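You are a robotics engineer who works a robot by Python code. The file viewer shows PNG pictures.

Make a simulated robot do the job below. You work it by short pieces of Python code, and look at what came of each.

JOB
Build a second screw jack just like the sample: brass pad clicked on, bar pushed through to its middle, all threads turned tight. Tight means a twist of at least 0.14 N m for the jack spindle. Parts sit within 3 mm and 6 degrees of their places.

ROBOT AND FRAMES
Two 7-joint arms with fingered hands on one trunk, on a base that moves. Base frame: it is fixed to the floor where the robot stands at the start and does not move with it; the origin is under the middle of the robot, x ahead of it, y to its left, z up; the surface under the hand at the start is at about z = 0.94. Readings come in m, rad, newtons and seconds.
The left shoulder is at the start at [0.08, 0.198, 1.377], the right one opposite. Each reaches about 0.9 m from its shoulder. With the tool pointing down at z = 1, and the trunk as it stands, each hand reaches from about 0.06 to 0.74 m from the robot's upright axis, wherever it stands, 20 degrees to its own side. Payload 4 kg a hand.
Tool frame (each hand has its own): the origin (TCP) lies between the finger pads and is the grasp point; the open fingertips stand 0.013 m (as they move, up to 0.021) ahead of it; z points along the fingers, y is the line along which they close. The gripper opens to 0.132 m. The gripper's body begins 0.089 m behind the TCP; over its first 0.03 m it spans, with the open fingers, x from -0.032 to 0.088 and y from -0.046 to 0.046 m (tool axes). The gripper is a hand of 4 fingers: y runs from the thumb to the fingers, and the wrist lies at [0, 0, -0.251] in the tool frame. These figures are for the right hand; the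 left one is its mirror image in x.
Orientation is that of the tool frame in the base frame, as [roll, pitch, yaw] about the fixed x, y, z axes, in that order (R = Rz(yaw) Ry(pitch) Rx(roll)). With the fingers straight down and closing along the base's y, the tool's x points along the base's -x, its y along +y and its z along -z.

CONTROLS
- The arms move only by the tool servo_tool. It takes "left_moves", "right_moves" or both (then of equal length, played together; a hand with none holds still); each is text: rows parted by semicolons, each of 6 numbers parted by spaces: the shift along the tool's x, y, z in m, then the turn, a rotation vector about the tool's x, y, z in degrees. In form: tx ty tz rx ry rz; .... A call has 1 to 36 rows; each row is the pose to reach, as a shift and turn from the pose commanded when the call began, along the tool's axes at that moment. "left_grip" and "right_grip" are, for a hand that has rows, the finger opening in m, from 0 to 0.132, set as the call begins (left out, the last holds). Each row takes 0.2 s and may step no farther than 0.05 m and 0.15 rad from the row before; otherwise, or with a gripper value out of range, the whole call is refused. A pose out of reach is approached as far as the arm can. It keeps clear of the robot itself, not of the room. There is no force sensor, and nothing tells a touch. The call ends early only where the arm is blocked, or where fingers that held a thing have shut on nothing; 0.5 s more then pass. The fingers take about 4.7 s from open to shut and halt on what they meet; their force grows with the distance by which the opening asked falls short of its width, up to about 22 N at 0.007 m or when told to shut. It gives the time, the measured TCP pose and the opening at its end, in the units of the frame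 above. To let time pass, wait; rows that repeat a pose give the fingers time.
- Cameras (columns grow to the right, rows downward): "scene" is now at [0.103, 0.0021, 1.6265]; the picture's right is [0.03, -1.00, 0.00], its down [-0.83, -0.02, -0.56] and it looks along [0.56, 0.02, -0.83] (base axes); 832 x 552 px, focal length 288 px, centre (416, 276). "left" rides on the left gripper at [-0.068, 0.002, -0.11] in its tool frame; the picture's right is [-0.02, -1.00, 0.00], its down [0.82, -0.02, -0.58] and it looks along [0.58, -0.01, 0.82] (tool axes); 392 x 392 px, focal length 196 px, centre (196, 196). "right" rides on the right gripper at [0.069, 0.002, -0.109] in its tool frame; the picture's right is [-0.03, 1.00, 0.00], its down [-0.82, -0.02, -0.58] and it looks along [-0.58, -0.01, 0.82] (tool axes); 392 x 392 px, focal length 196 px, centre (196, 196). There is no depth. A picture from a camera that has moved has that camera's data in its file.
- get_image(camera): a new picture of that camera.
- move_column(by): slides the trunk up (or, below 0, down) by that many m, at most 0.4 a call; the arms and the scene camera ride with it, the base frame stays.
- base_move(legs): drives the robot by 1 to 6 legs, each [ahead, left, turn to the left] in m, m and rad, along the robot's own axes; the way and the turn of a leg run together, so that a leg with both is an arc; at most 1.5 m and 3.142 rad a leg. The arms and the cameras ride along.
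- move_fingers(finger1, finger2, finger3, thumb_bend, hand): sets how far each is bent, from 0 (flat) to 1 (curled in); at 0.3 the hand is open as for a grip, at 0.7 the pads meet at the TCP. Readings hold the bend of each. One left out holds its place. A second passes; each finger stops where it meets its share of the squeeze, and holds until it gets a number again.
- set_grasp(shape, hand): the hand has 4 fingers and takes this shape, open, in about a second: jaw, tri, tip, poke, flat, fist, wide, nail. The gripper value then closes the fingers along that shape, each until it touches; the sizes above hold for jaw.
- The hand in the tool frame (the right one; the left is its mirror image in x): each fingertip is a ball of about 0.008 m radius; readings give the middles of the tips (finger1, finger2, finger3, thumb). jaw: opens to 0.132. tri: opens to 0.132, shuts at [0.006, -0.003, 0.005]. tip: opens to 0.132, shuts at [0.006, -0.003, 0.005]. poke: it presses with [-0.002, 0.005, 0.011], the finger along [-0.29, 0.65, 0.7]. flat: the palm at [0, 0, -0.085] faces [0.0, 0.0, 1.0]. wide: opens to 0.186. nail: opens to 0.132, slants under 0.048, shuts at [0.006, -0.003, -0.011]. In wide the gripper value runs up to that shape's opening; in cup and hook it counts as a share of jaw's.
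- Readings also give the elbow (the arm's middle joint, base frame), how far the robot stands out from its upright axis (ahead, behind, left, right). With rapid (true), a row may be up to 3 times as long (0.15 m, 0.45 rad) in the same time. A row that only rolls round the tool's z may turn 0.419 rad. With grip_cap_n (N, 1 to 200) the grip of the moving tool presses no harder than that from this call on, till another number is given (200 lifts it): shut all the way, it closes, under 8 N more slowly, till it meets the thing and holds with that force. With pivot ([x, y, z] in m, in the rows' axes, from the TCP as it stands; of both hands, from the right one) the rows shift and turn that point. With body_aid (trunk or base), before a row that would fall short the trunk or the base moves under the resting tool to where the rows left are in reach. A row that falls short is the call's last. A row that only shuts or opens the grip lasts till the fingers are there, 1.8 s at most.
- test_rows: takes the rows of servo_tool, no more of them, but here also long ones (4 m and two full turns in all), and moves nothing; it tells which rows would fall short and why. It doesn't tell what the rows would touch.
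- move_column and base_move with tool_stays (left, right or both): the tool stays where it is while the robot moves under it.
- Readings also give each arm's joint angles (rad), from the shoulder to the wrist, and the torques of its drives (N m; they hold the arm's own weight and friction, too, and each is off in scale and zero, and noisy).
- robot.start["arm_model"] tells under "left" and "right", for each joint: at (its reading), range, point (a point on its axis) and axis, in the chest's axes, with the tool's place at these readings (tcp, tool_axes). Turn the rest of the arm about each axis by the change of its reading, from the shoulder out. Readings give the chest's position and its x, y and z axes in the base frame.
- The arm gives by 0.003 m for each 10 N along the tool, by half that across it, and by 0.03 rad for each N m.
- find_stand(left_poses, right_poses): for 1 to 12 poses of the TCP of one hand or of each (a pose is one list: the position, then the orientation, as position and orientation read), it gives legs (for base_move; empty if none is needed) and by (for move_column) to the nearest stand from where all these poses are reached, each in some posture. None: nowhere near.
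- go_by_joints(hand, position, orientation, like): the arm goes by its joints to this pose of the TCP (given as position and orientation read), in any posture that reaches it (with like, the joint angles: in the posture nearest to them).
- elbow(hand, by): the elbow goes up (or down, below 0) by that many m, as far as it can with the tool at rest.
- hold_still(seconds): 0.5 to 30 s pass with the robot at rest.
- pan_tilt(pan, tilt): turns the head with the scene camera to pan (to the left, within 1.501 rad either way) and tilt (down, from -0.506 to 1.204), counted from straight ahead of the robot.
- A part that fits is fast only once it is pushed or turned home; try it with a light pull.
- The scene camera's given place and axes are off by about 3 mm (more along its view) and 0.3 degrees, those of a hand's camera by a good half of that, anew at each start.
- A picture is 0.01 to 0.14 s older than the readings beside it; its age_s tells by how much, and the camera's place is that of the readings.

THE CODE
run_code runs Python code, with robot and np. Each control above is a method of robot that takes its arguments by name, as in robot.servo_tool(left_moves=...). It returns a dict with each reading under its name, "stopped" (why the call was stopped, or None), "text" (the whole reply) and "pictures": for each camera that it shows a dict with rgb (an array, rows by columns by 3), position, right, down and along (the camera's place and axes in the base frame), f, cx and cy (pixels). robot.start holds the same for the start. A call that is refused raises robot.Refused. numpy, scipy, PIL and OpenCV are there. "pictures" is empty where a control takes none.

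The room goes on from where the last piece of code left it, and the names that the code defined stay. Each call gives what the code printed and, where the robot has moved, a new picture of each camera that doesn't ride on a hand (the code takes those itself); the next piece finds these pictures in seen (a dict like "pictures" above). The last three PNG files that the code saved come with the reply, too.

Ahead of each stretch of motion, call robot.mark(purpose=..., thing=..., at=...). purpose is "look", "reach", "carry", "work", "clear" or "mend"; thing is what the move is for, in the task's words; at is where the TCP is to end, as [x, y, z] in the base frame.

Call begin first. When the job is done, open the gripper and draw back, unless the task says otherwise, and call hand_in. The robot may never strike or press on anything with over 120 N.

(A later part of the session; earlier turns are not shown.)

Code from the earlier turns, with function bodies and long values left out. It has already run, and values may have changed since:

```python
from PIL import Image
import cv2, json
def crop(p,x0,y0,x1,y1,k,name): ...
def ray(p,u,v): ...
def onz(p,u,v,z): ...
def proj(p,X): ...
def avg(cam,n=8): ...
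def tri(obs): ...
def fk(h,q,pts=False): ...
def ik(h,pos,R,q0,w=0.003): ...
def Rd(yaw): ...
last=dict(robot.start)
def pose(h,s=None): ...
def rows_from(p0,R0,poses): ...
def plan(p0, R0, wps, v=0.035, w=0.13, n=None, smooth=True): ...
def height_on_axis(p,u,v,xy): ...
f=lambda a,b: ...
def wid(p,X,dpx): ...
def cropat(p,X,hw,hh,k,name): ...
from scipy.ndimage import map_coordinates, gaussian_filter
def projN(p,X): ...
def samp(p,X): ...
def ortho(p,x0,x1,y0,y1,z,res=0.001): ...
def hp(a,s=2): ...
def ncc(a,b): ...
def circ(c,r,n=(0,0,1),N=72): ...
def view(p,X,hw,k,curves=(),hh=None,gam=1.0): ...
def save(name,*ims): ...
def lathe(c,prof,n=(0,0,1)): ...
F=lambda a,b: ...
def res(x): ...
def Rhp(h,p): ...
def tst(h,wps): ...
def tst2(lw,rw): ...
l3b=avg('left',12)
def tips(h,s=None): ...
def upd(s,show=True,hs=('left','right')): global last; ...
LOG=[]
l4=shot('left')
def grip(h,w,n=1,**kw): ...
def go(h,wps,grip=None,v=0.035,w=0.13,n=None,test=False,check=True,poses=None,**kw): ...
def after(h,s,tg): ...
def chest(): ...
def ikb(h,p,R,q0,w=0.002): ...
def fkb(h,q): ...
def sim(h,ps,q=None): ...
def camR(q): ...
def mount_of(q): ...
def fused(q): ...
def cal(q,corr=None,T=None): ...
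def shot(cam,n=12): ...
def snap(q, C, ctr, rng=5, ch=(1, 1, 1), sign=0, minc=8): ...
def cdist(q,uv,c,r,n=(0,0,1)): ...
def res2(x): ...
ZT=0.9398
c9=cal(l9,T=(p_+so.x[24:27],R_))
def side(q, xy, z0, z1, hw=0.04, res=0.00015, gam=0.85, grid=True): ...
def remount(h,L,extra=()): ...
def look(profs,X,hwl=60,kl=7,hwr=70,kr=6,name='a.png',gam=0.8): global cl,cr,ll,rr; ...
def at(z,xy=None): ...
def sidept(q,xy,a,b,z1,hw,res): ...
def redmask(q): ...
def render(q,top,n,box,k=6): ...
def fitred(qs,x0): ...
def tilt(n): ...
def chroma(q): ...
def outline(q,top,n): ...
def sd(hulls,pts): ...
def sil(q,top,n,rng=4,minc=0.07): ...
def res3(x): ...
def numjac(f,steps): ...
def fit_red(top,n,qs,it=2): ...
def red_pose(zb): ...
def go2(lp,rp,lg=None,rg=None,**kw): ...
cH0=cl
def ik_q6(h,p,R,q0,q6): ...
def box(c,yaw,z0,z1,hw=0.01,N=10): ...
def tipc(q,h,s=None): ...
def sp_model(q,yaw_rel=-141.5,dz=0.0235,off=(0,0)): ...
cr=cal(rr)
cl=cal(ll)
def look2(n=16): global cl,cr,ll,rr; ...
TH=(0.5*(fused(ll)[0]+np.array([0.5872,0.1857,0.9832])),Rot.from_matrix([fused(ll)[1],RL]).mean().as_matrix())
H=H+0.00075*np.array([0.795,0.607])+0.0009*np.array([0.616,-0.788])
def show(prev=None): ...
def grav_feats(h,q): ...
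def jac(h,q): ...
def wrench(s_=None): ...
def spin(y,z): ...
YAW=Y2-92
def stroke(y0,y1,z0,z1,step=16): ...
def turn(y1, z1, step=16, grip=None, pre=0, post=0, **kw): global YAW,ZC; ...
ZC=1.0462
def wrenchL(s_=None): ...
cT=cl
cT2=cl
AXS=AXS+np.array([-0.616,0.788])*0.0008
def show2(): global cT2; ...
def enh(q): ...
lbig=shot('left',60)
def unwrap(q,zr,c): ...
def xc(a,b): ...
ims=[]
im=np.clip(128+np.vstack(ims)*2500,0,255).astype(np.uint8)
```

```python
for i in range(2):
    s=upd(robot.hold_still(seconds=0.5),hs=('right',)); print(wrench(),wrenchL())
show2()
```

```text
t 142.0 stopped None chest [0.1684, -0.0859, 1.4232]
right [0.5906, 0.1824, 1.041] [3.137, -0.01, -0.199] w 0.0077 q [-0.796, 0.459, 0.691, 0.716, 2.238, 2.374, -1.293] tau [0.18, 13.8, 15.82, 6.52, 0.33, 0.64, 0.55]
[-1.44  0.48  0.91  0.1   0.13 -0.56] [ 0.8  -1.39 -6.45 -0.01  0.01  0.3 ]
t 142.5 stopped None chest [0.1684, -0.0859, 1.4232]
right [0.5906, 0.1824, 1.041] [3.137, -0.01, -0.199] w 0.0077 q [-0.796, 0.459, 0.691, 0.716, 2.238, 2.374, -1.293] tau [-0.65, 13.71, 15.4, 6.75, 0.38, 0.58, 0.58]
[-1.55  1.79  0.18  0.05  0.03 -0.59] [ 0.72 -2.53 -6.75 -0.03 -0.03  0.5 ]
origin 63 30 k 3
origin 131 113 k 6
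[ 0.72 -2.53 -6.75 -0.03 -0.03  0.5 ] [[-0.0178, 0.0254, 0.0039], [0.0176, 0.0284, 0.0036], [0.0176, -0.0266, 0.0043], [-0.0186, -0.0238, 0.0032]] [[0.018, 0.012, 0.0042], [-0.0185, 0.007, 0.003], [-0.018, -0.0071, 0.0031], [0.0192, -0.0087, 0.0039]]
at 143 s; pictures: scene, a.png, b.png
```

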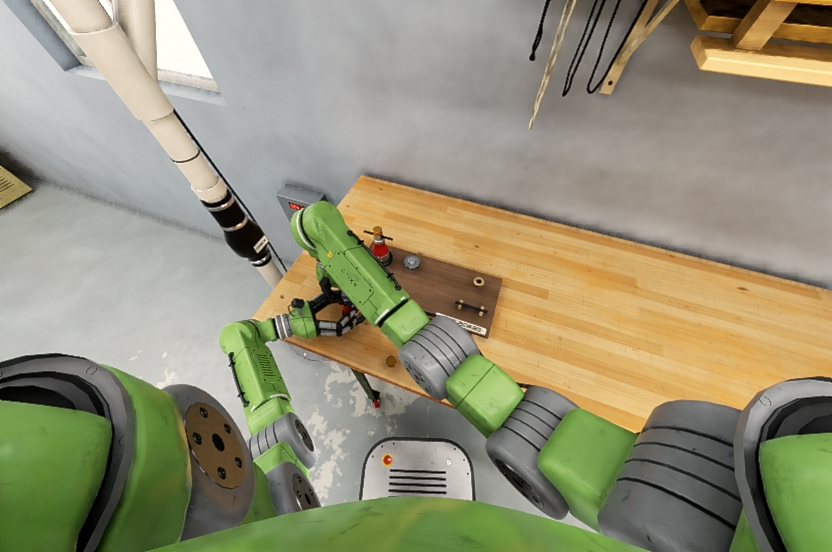

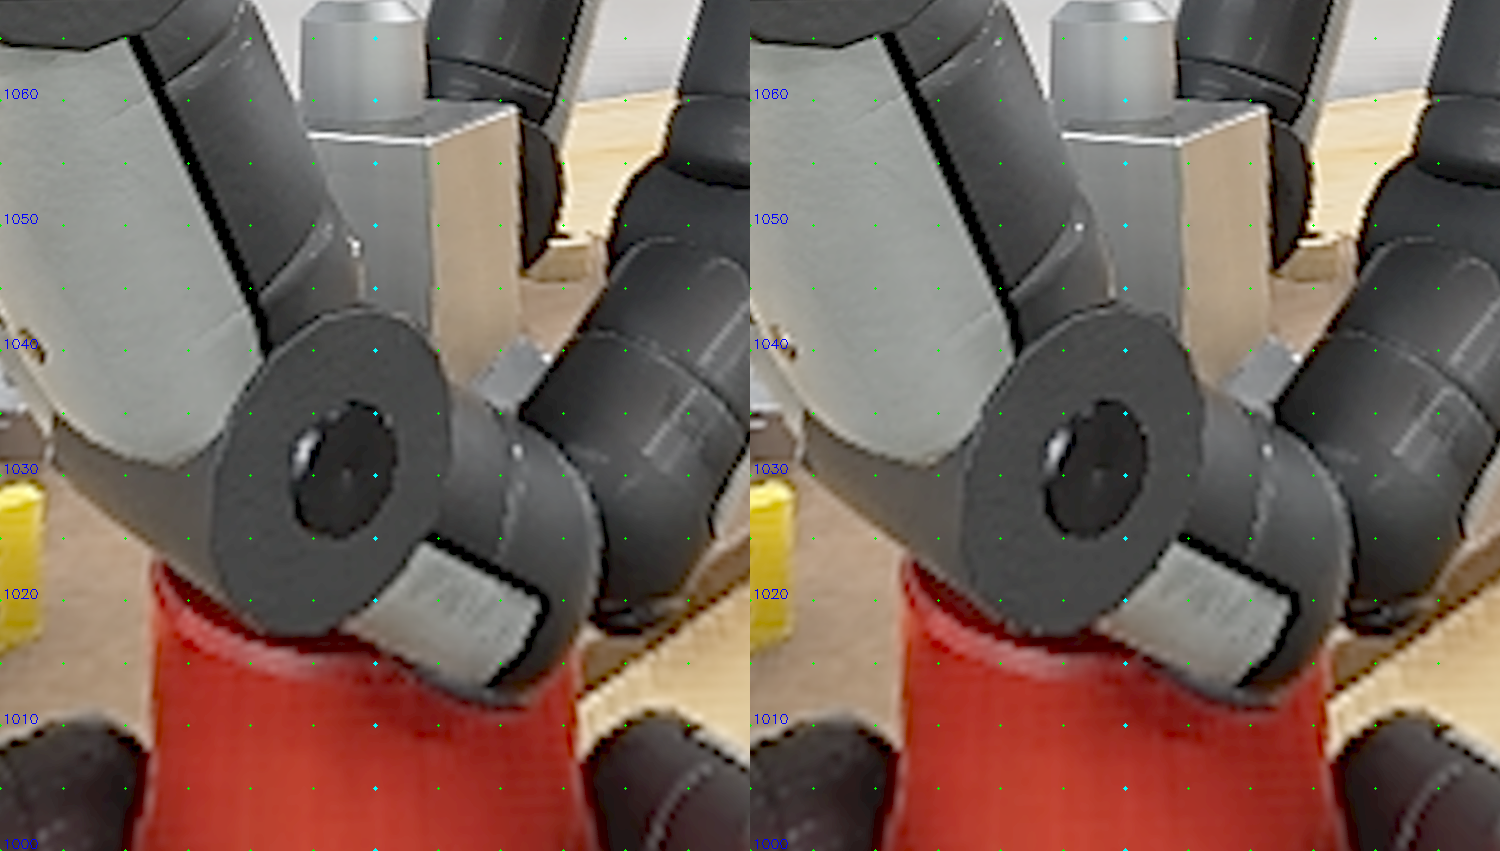

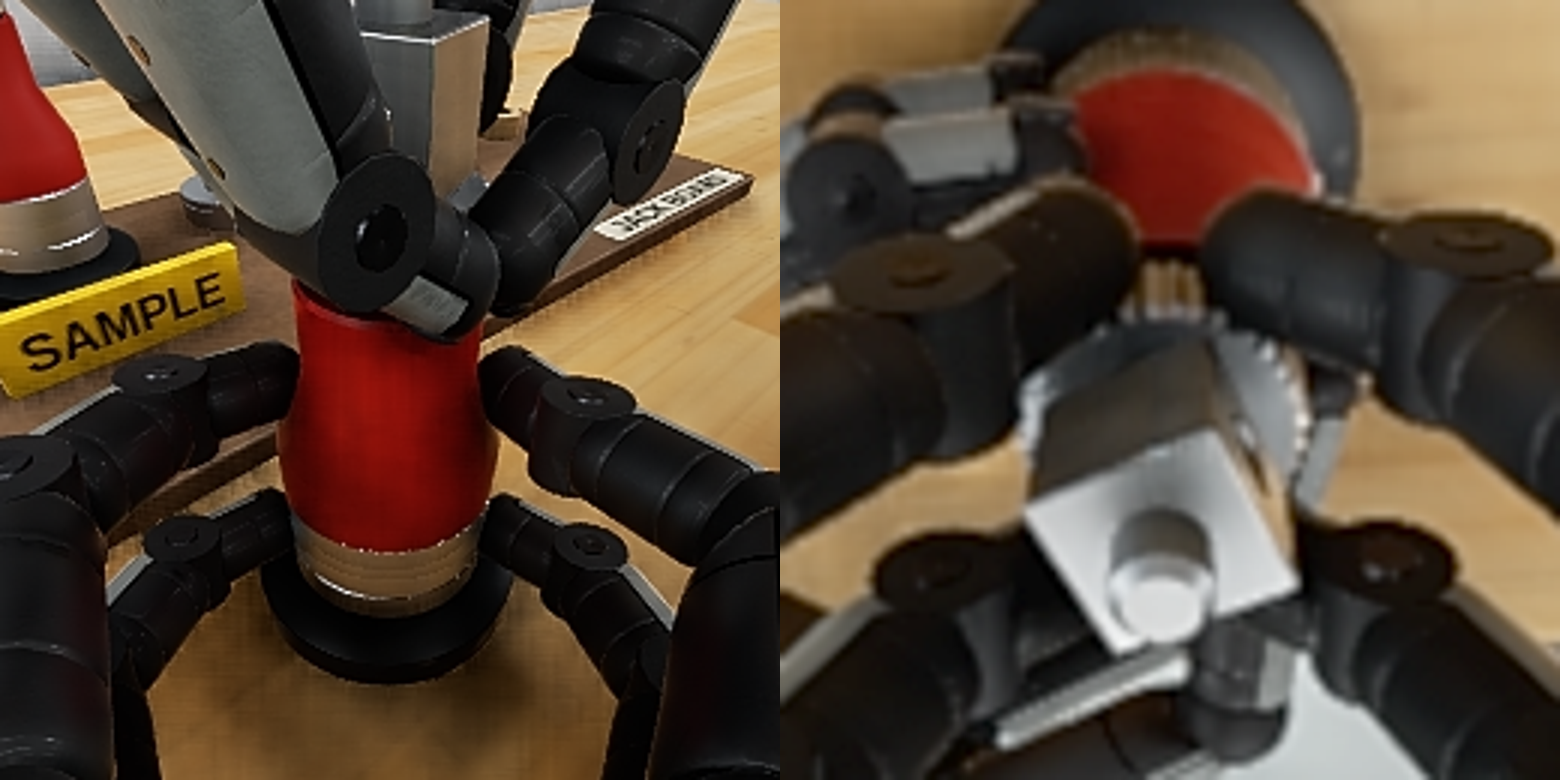

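```python
HIST=[(YAW,cl,cr)]
s=turn(128,ZC-0.0002,step=10)
show2(); HIST.append((YAW,cl,cr))
save('c.png',side(cl,H,1.0,1.068,0.03,0.00008,gam=0.5),side(cT,H,1.0,1.068,0.03,0.00008,gam=0.5))
```

```text
t 144.0 stopped None chest [0.1689, -0.0861, 1.4231]
right [0.5913, 0.1822, 1.0394] [3.139, -0.01, -0.9] w 0.0078 q [-0.794, 0.494, 0.586, 0.815, 2.192, 2.442, -0.642] tau [-1.01, 13.35, 14.95, 5.74, 0.54, 1.29, 0.67]
right meas-cmd mm/deg [ 2.14  0.33 -0.3  -0.54 -0.24  0.43]
wrench [-4.24 -0.54  0.96  0.01  0.07 -0.68]
origin 63 30 k 3
origin 130 113 k 6
[ 2.19  0.36 -8.57 -0.41 -0.19  0.09] [[-0.0178, 0.0254, 0.0039], [0.0176, 0.0284, 0.0036], [0.0176, -0.0266, 0.0043], [-0.0186, -0.0238, 0.0032]] [[0.018, 0.012, 0.0042], [-0.018, 0.0059, 0.0032], [-0.018, -0.0071, 0.0031], [0.0192, -0.0087, 0.0039]]
at 144 s; pictures: scene, a.png, b.png, c.png
```

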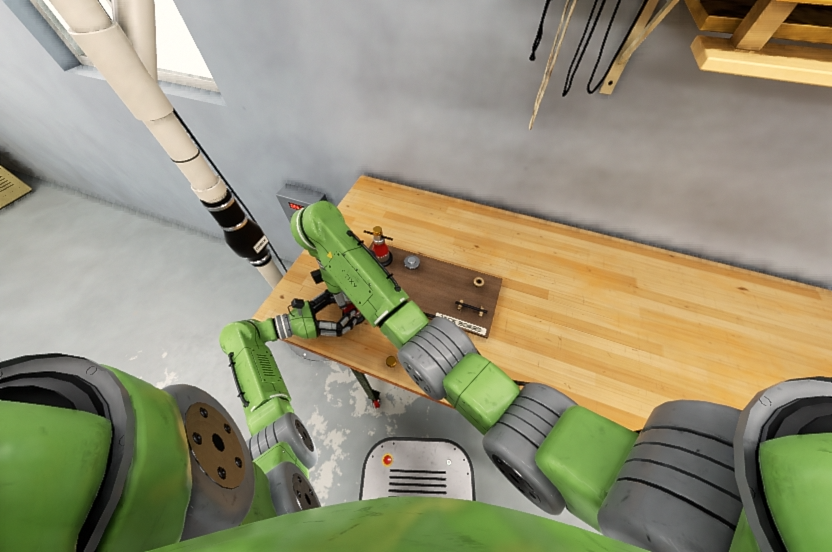

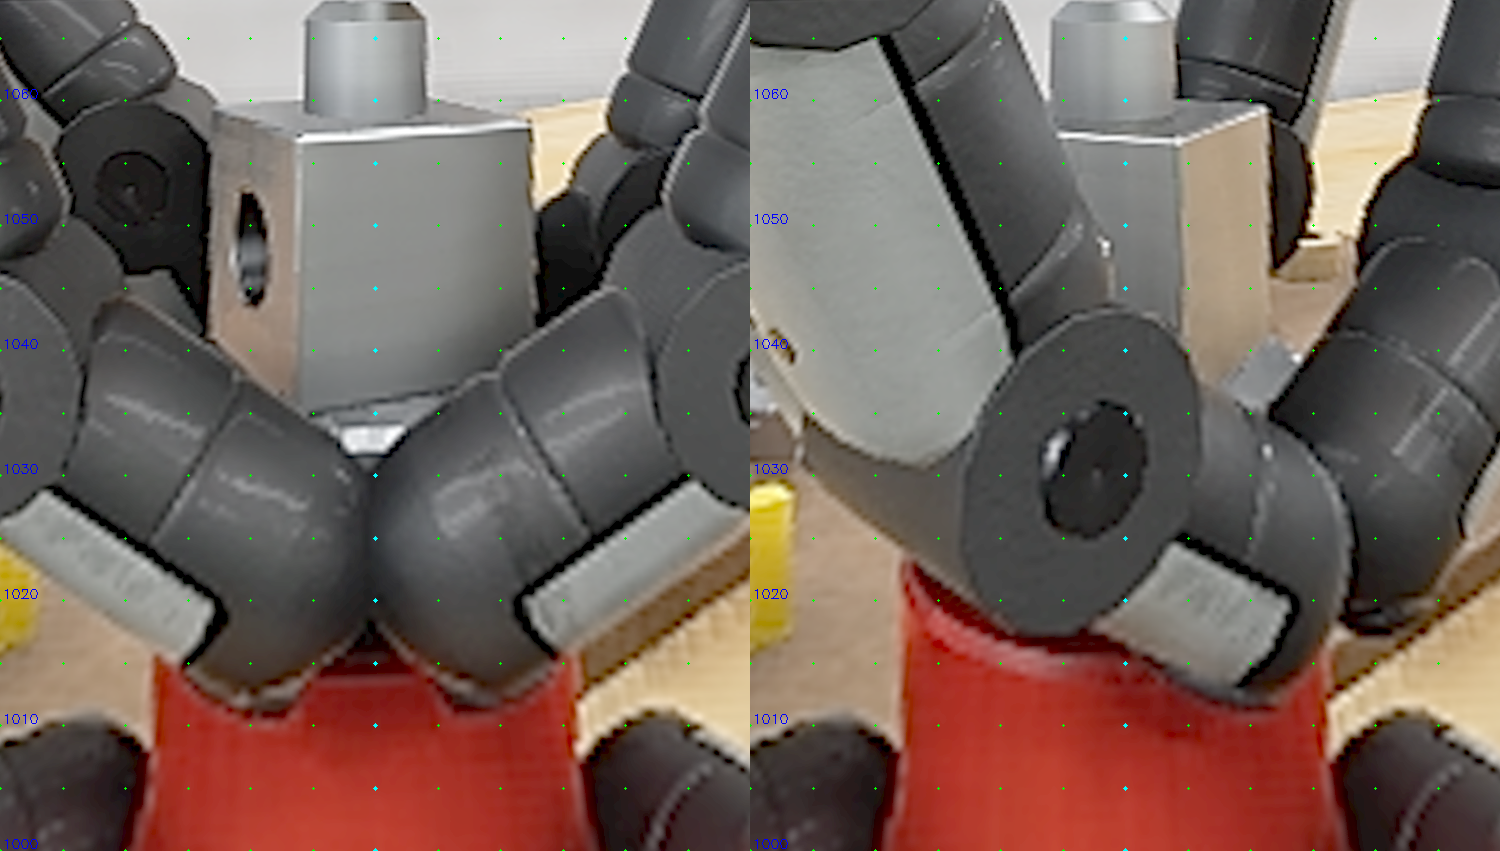

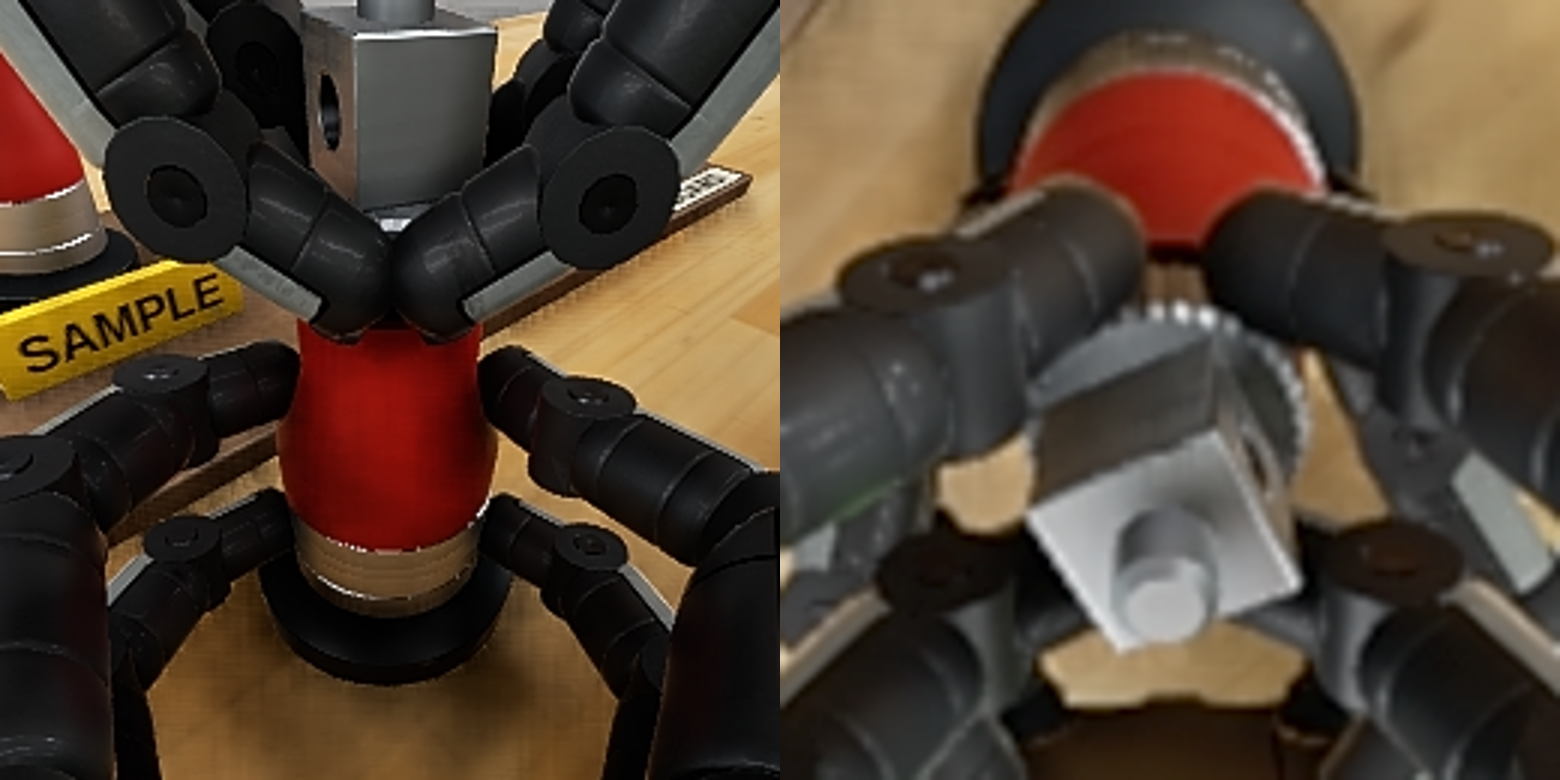

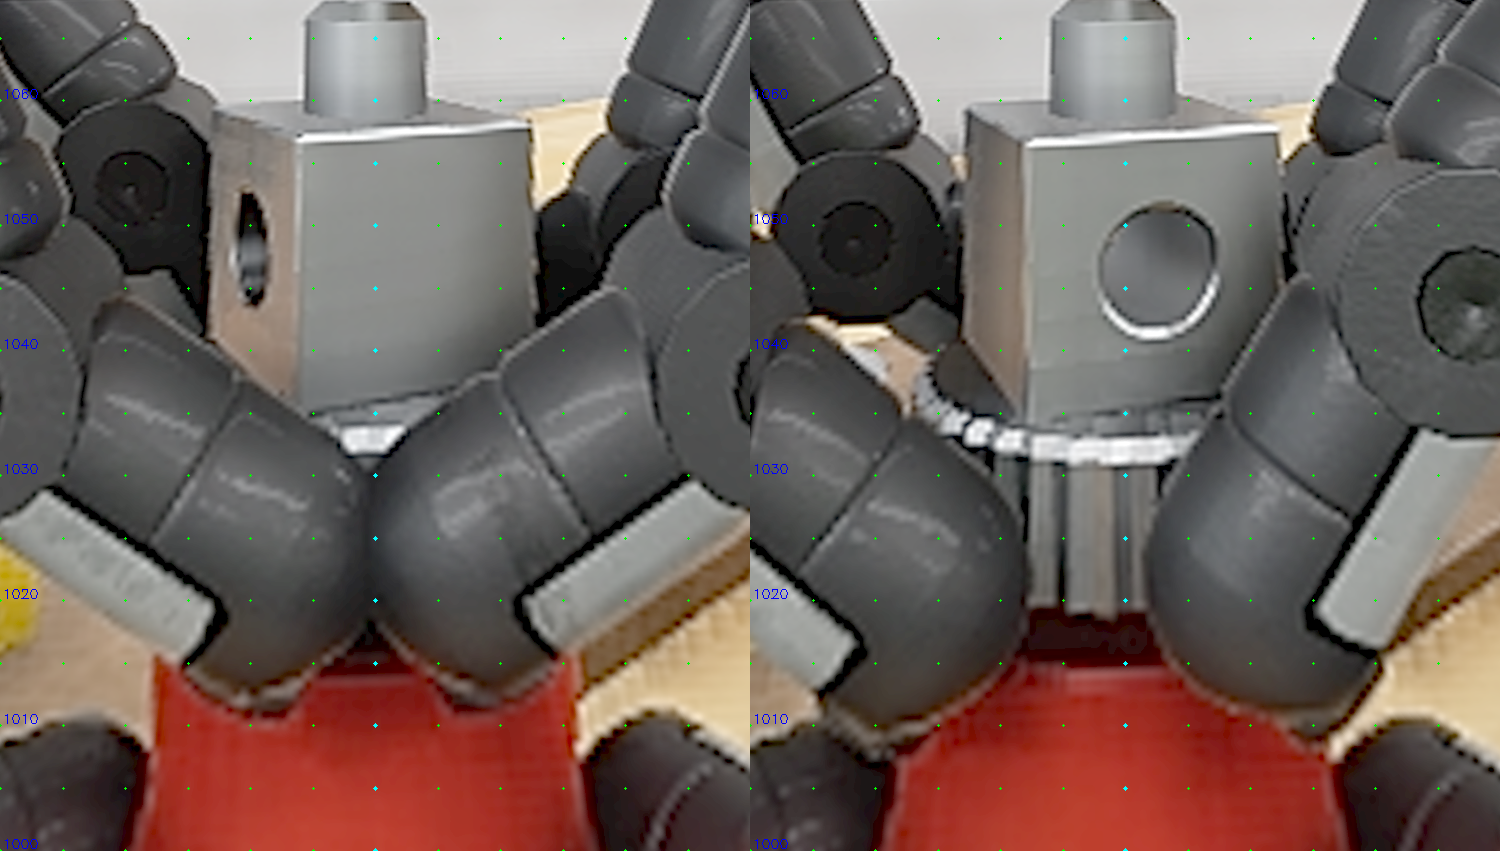

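```python
robot.mark(purpose='mend',thing='jack spindle, back off the stopped thread',at=list(at(ZC,AXS)))
AXS=AXS+[0.0006,0]
s=turn(218,ZC+0.0004,step=12)
show2(); HIST.append((YAW,cl,cr))
```

```text
t 146.3 stopped None chest [0.1687, -0.0871, 1.4227]
right [0.5904, 0.1818, 1.04] [3.133, 0.002, 0.667] w 0.0079 q [-0.794, 0.431, 0.813, 0.576, 2.292, 2.302, -2.108] tau [-0.37, 15.08, 16.78, 7.44, -0.01, -0.76, -0.16]
right meas-cmd mm/deg [ 0.36 -0.03 -0.1  -0.46 -0.21  0.22]
wrench [ 2.49  3.59  0.23  0.01 -0.02  0.15]
origin 63 30 k 3
origin 130 114 k 6
[-1.45 -0.99 -5.7  -0.11 -0.1  -0.31] [[-0.0178, 0.0238, 0.0035], [0.0176, 0.0284, 0.0036], [0.018, -0.0279, 0.0033], [-0.0188, -0.0245, 0.0034]] [[0.0176, 0.0124, 0.005], [-0.0184, 0.0048, 0.0029], [-0.018, -0.0071, 0.0031], [0.0201, -0.0079, 0.0038]]
at 146 s; pictures: scene, a.png, b.png
```

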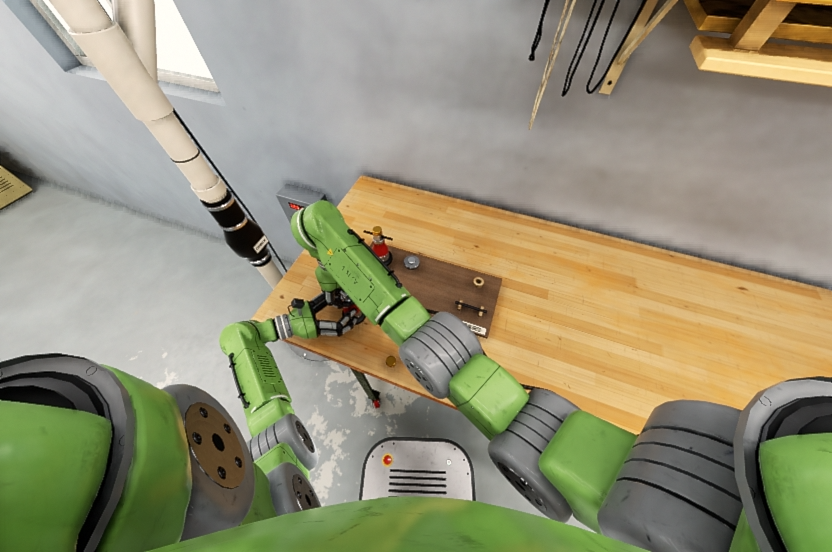

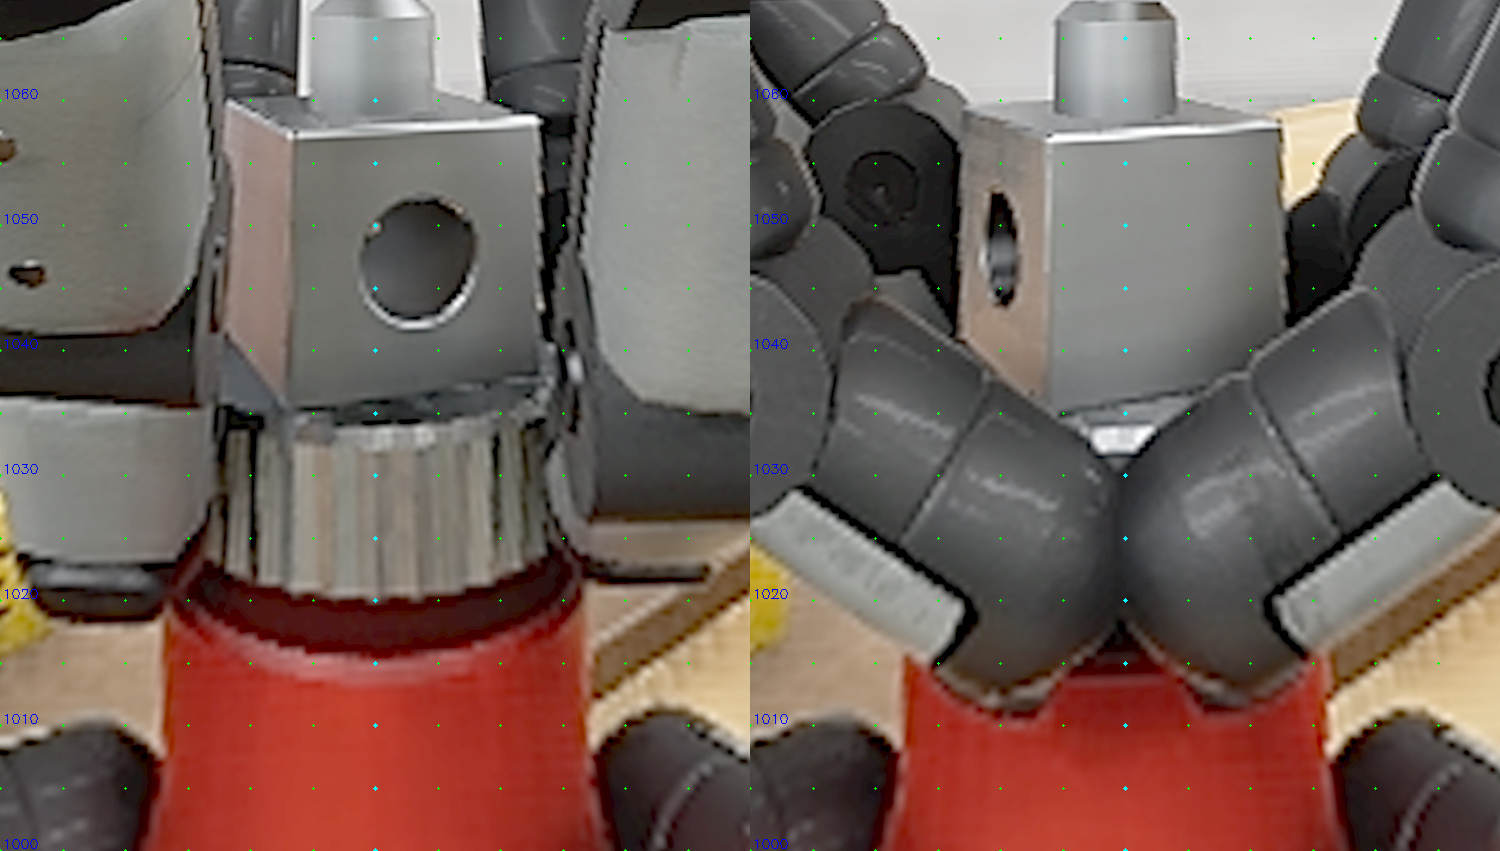

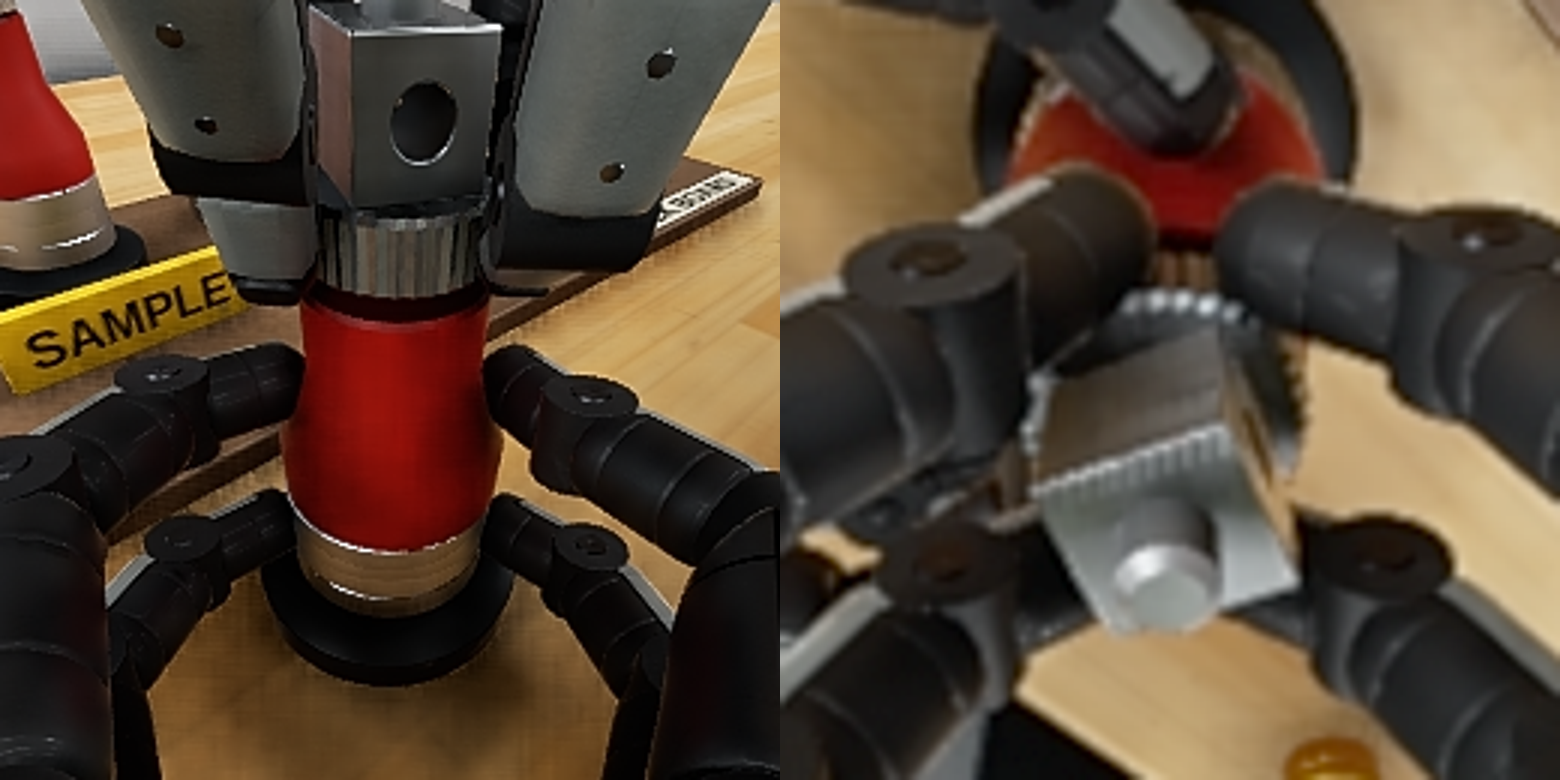

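```python
robot.mark(purpose='work',thing='jack spindle, turn it tight',at=list(at(ZC-0.003,AXS)))
s=turn(80,ZC-0.0028,step=10)
show2(); HIST.append((YAW,cl,cr))
```

```text
t 149.9 stopped None chest [0.1687, -0.0868, 1.4227]
right [0.5903, 0.1823, 1.0395] [3.137, -0.012, -1.732] w 0.0078 q [-0.791, 0.555, 0.449, 0.918, 2.15, 2.506, 0.141] tau [-1.22, 11.27, 12.7, 5.38, 0.35, 0.62, 0.7]
right meas-cmd mm/deg [ 0.58  0.27  2.2  -0.63  0.37  0.76]
wrench [-1.4   3.17 -5.28  0.01 -0.05 -0.71]
origin 63 30 k 3
origin 129 113 k 6
[ 0.73 -1.1  -6.93 -0.32 -0.02  0.11] [[-0.0181, 0.0252, 0.0037], [0.018, 0.0287, 0.0051], [0.0181, -0.0273, 0.0041], [-0.0178, -0.0228, 0.0033]] [[0.018, 0.0107, 0.0038], [-0.0184, 0.0063, 0.0021], [-0.018, -0.0071, 0.0031], [0.0196, -0.0071, 0.0038]]
at 150 s; pictures: scene, a.png, b.png
```

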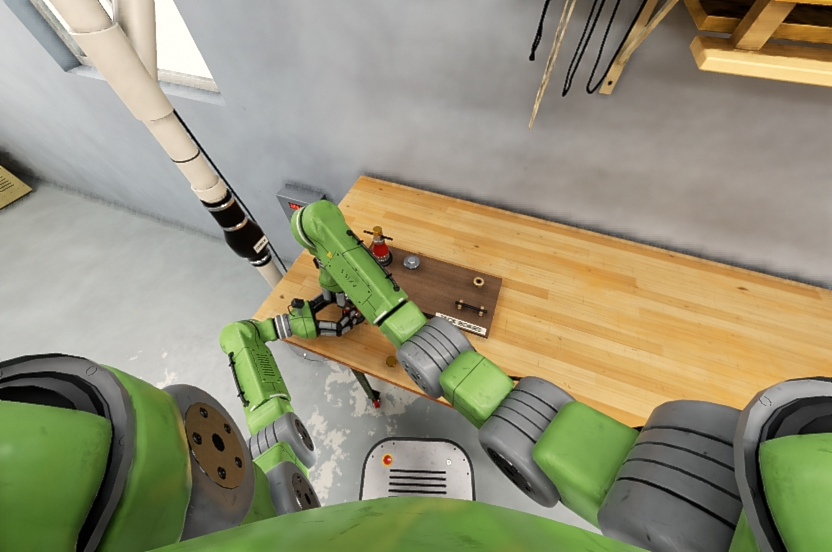

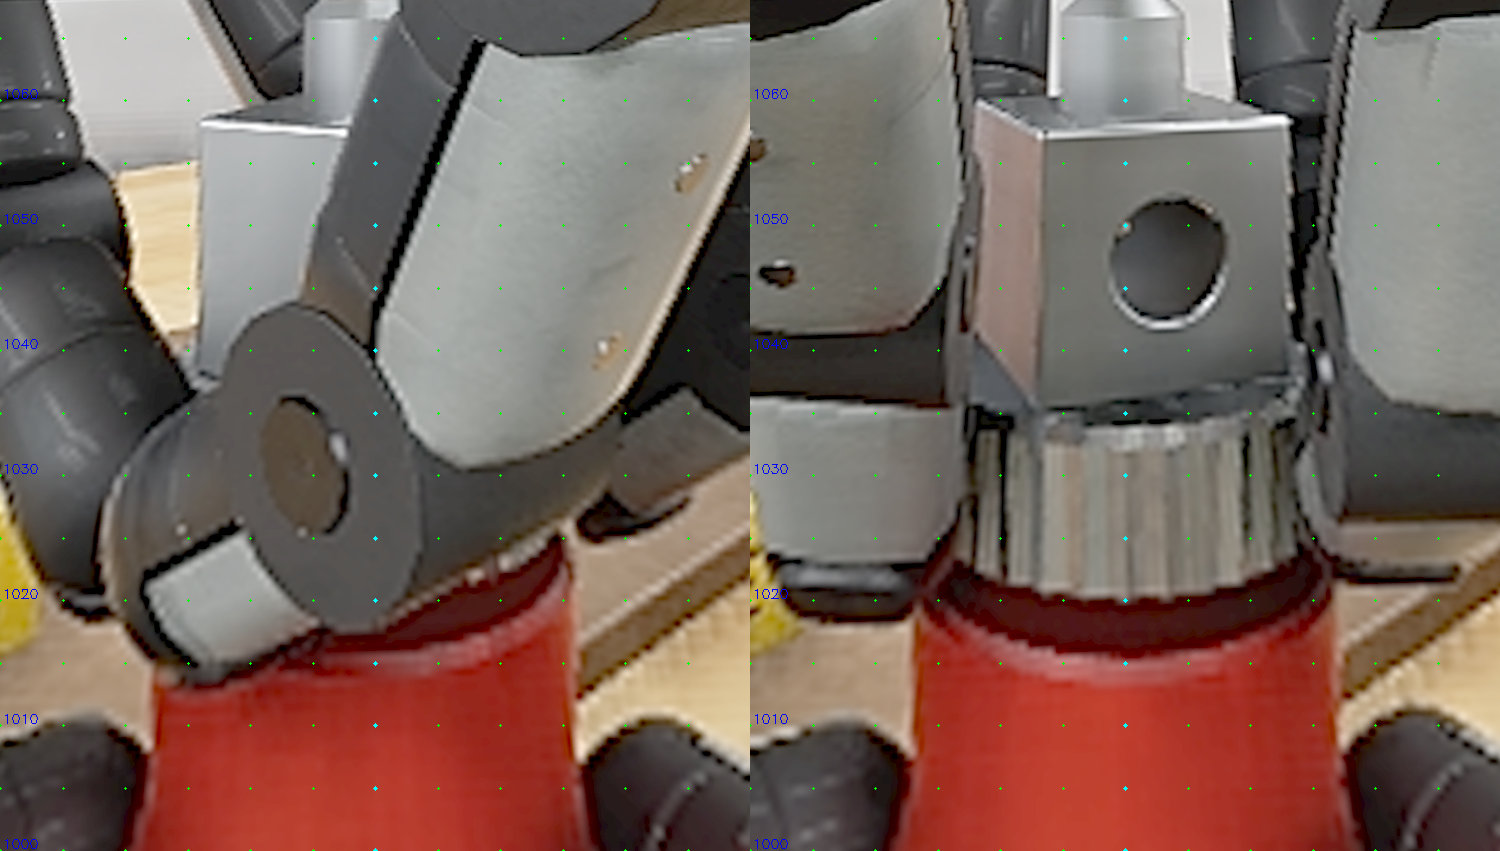

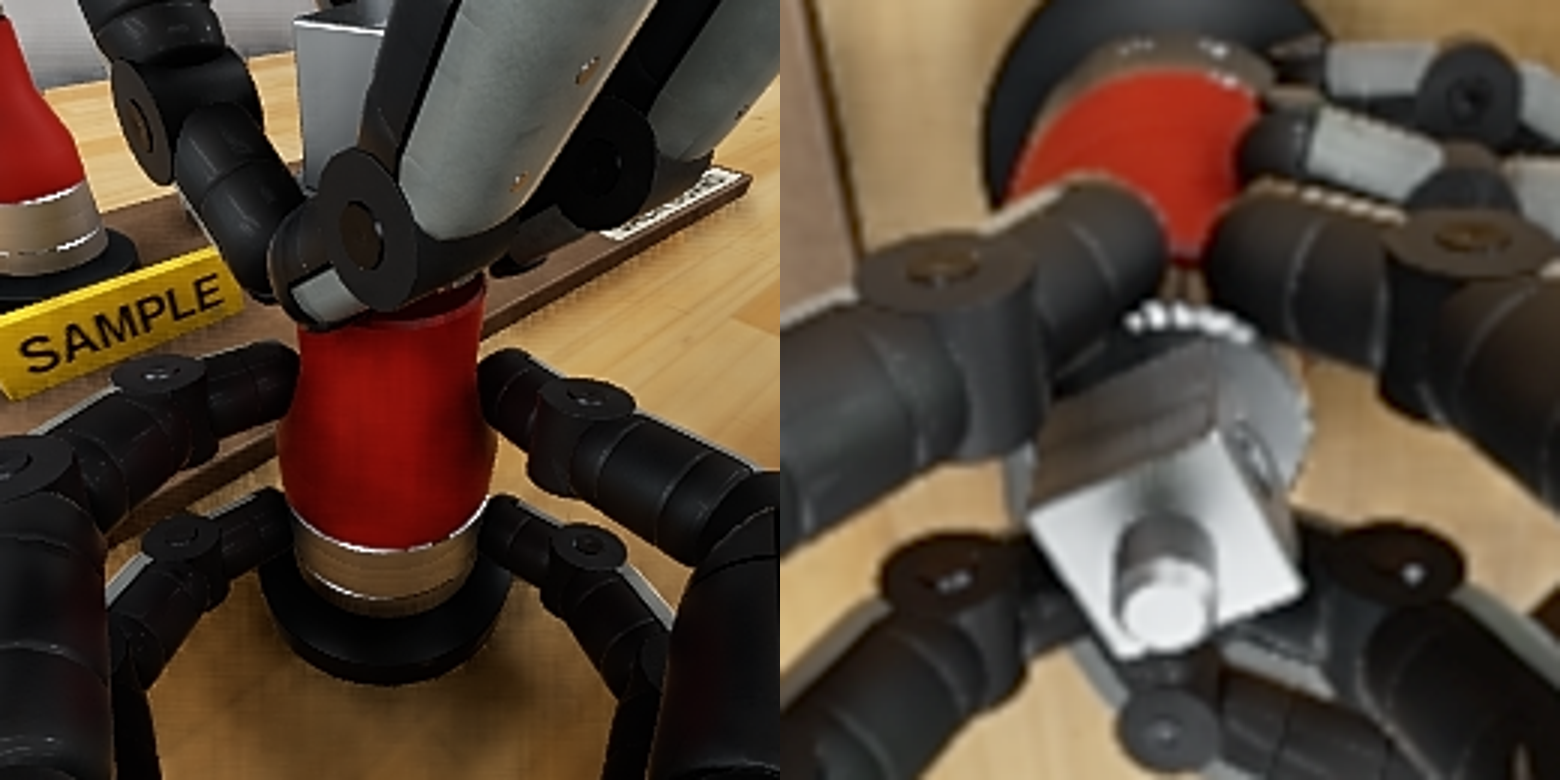

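```python
p6=avg('scene')
PD=np.array([0.472,0.0425,ZT])
cands=[cal(l3b|{'state':LOG[0]|{'left_position':[0.5206,0.2163,1.0171],'left_orientation':[3.139,0.003,-3.137]},'cam':'left'}),cal(l4),c9,cH0]
save('a.png',side(c9,PD,0.925,0.97,0.025,0.00007),side(cH0,PD,0.925,0.97,0.025,0.00007))
save('b.png',*[view(q,PD+[0,0,0.007],28,7,[k[::2] for k in lathe(PD,[(0.013,0),(0.013,0.014)])])[0] for q in cands])
print(c9['position'],cH0['position'])
```

```text
origin 323 166 k 7
origin 327 167 k 7
origin 319 120 k 7
origin 336 158 k 7
[0.4910831  0.3056742  1.07029467] [0.52996566 0.25766087 1.07216921]
at 150 s; pictures: a.png, b.png
```

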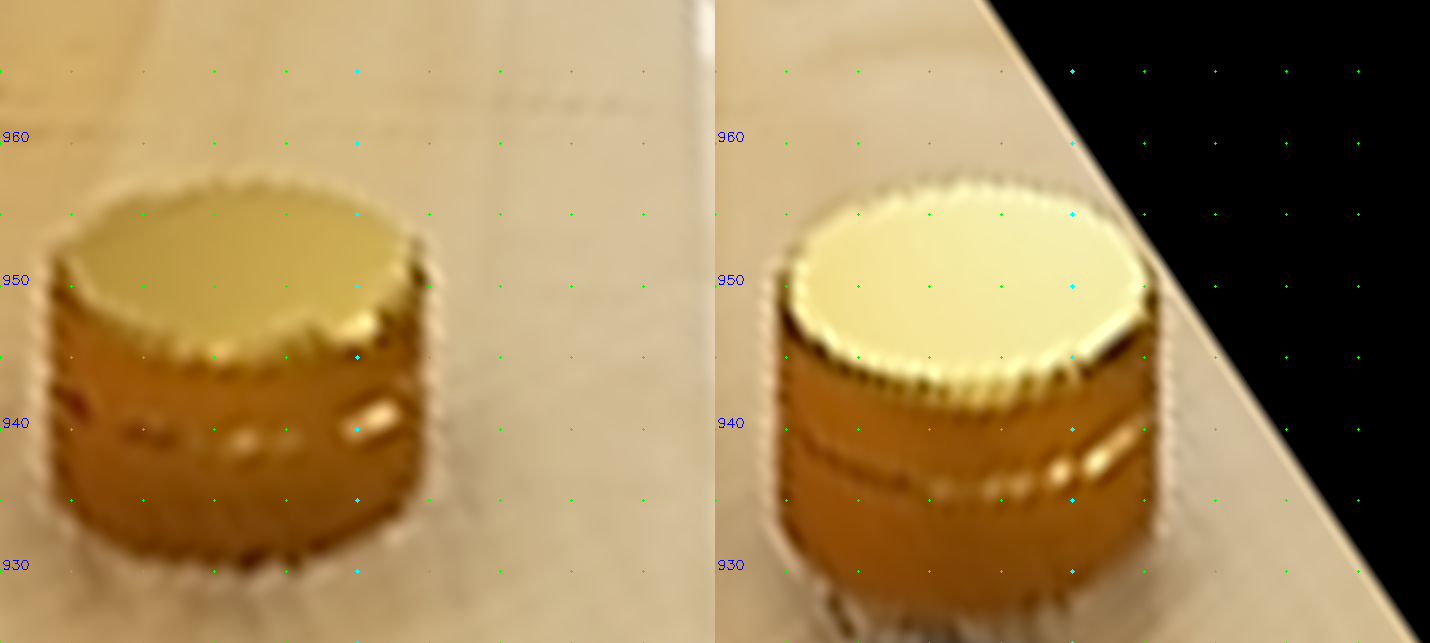

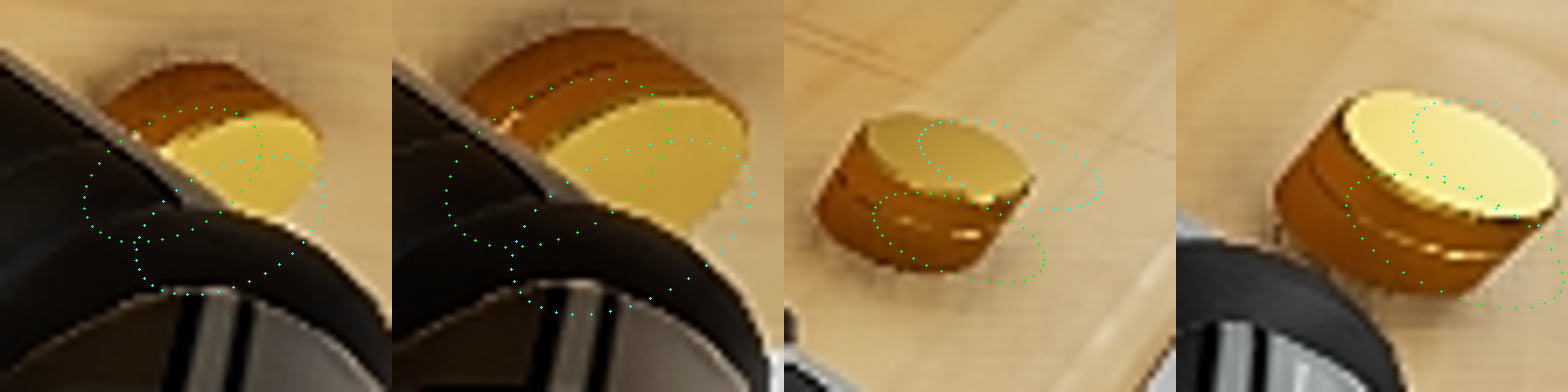

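```python
robot.mark(purpose='clear',thing='jack spindle',at=list(at(1.085,AXS)))
s=turn(85,ZC+0.002,step=3,grip=0.04,post=1)
look2(); HIST.append((YAW,cl,cr)); cJ=cr
save('b.png',side(cl,H,1.0,1.068,0.03,0.00008,gam=0.5),view(cr,at(1.045,H),55,7,gam=0.7)[0])
PD=np.array([0.4808,0.048,ZT]); NP=np.array([0.0183,0,0])
def pinch(X,z,y): return (at(z,X)-Rd(y)@NP,Rd(y))
robot.mark(purpose='reach',thing='brass pad',at=list(pinch(PD,0.954,20)[0]))
s=go('right',[(at(1.087,AXS),Rd(84)),(at(1.09,AXS)+[-0.025,-0.04,0],Rd(68)),(pinch(PD,1.03,32)[0]+[0.008,0.01,0],Rd(32)),pinch(PD,0.98,20)],v=0.018)
look2()
save('a.png',view(cr,PD+[0,0,0.01],70,7,[k[::2] for k in lathe(PD,[(0.013,0),(0.013,0.014)])]+tipc(cr,'right'))[0])
save('c.png',side(cl,H,0.94,1.068,0.04,0.00011,gam=0.7)); cNoPad=cl
```

```text
t 152.0 stopped None chest [0.1682, -0.0862, 1.4237]
right [0.5897, 0.1816, 1.0388] [3.139, 0.0, -1.658] w 0.0411 q [-0.791, 0.536, 0.464, 0.929, 2.162, 2.496, 0.075] tau [-0.46, 13.5, 14.35, 5.95, -0.01, 0.01, 0.01]
right meas-cmd mm/deg [-0.02 -0.41 -0.5   0.01  0.15  0.  ]
wrench [-0.09  0.54 -0.92 -0.02 -0.01 -0.02]
origin 138 135 k 7
t 155.7 stopped None chest [0.1685, -0.0873, 1.4227]
right [0.4972, 0.0535, 0.9804] [-3.14, -0.001, -2.795] w 0.0411 q [-0.799, -0.098, 0.621, 1.51, 1.937, 2.763, 0.997] tau [-0.25, 6.3, 12.37, 5.72, -0.09, 0.11, -0.04]
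right meas-cmd mm/deg [-0.8  -0.76  0.4  -0.11  0.02 -0.14]
origin 125 74 k 7
at 156 s; pictures: scene, b.png, a.png, c.png
```

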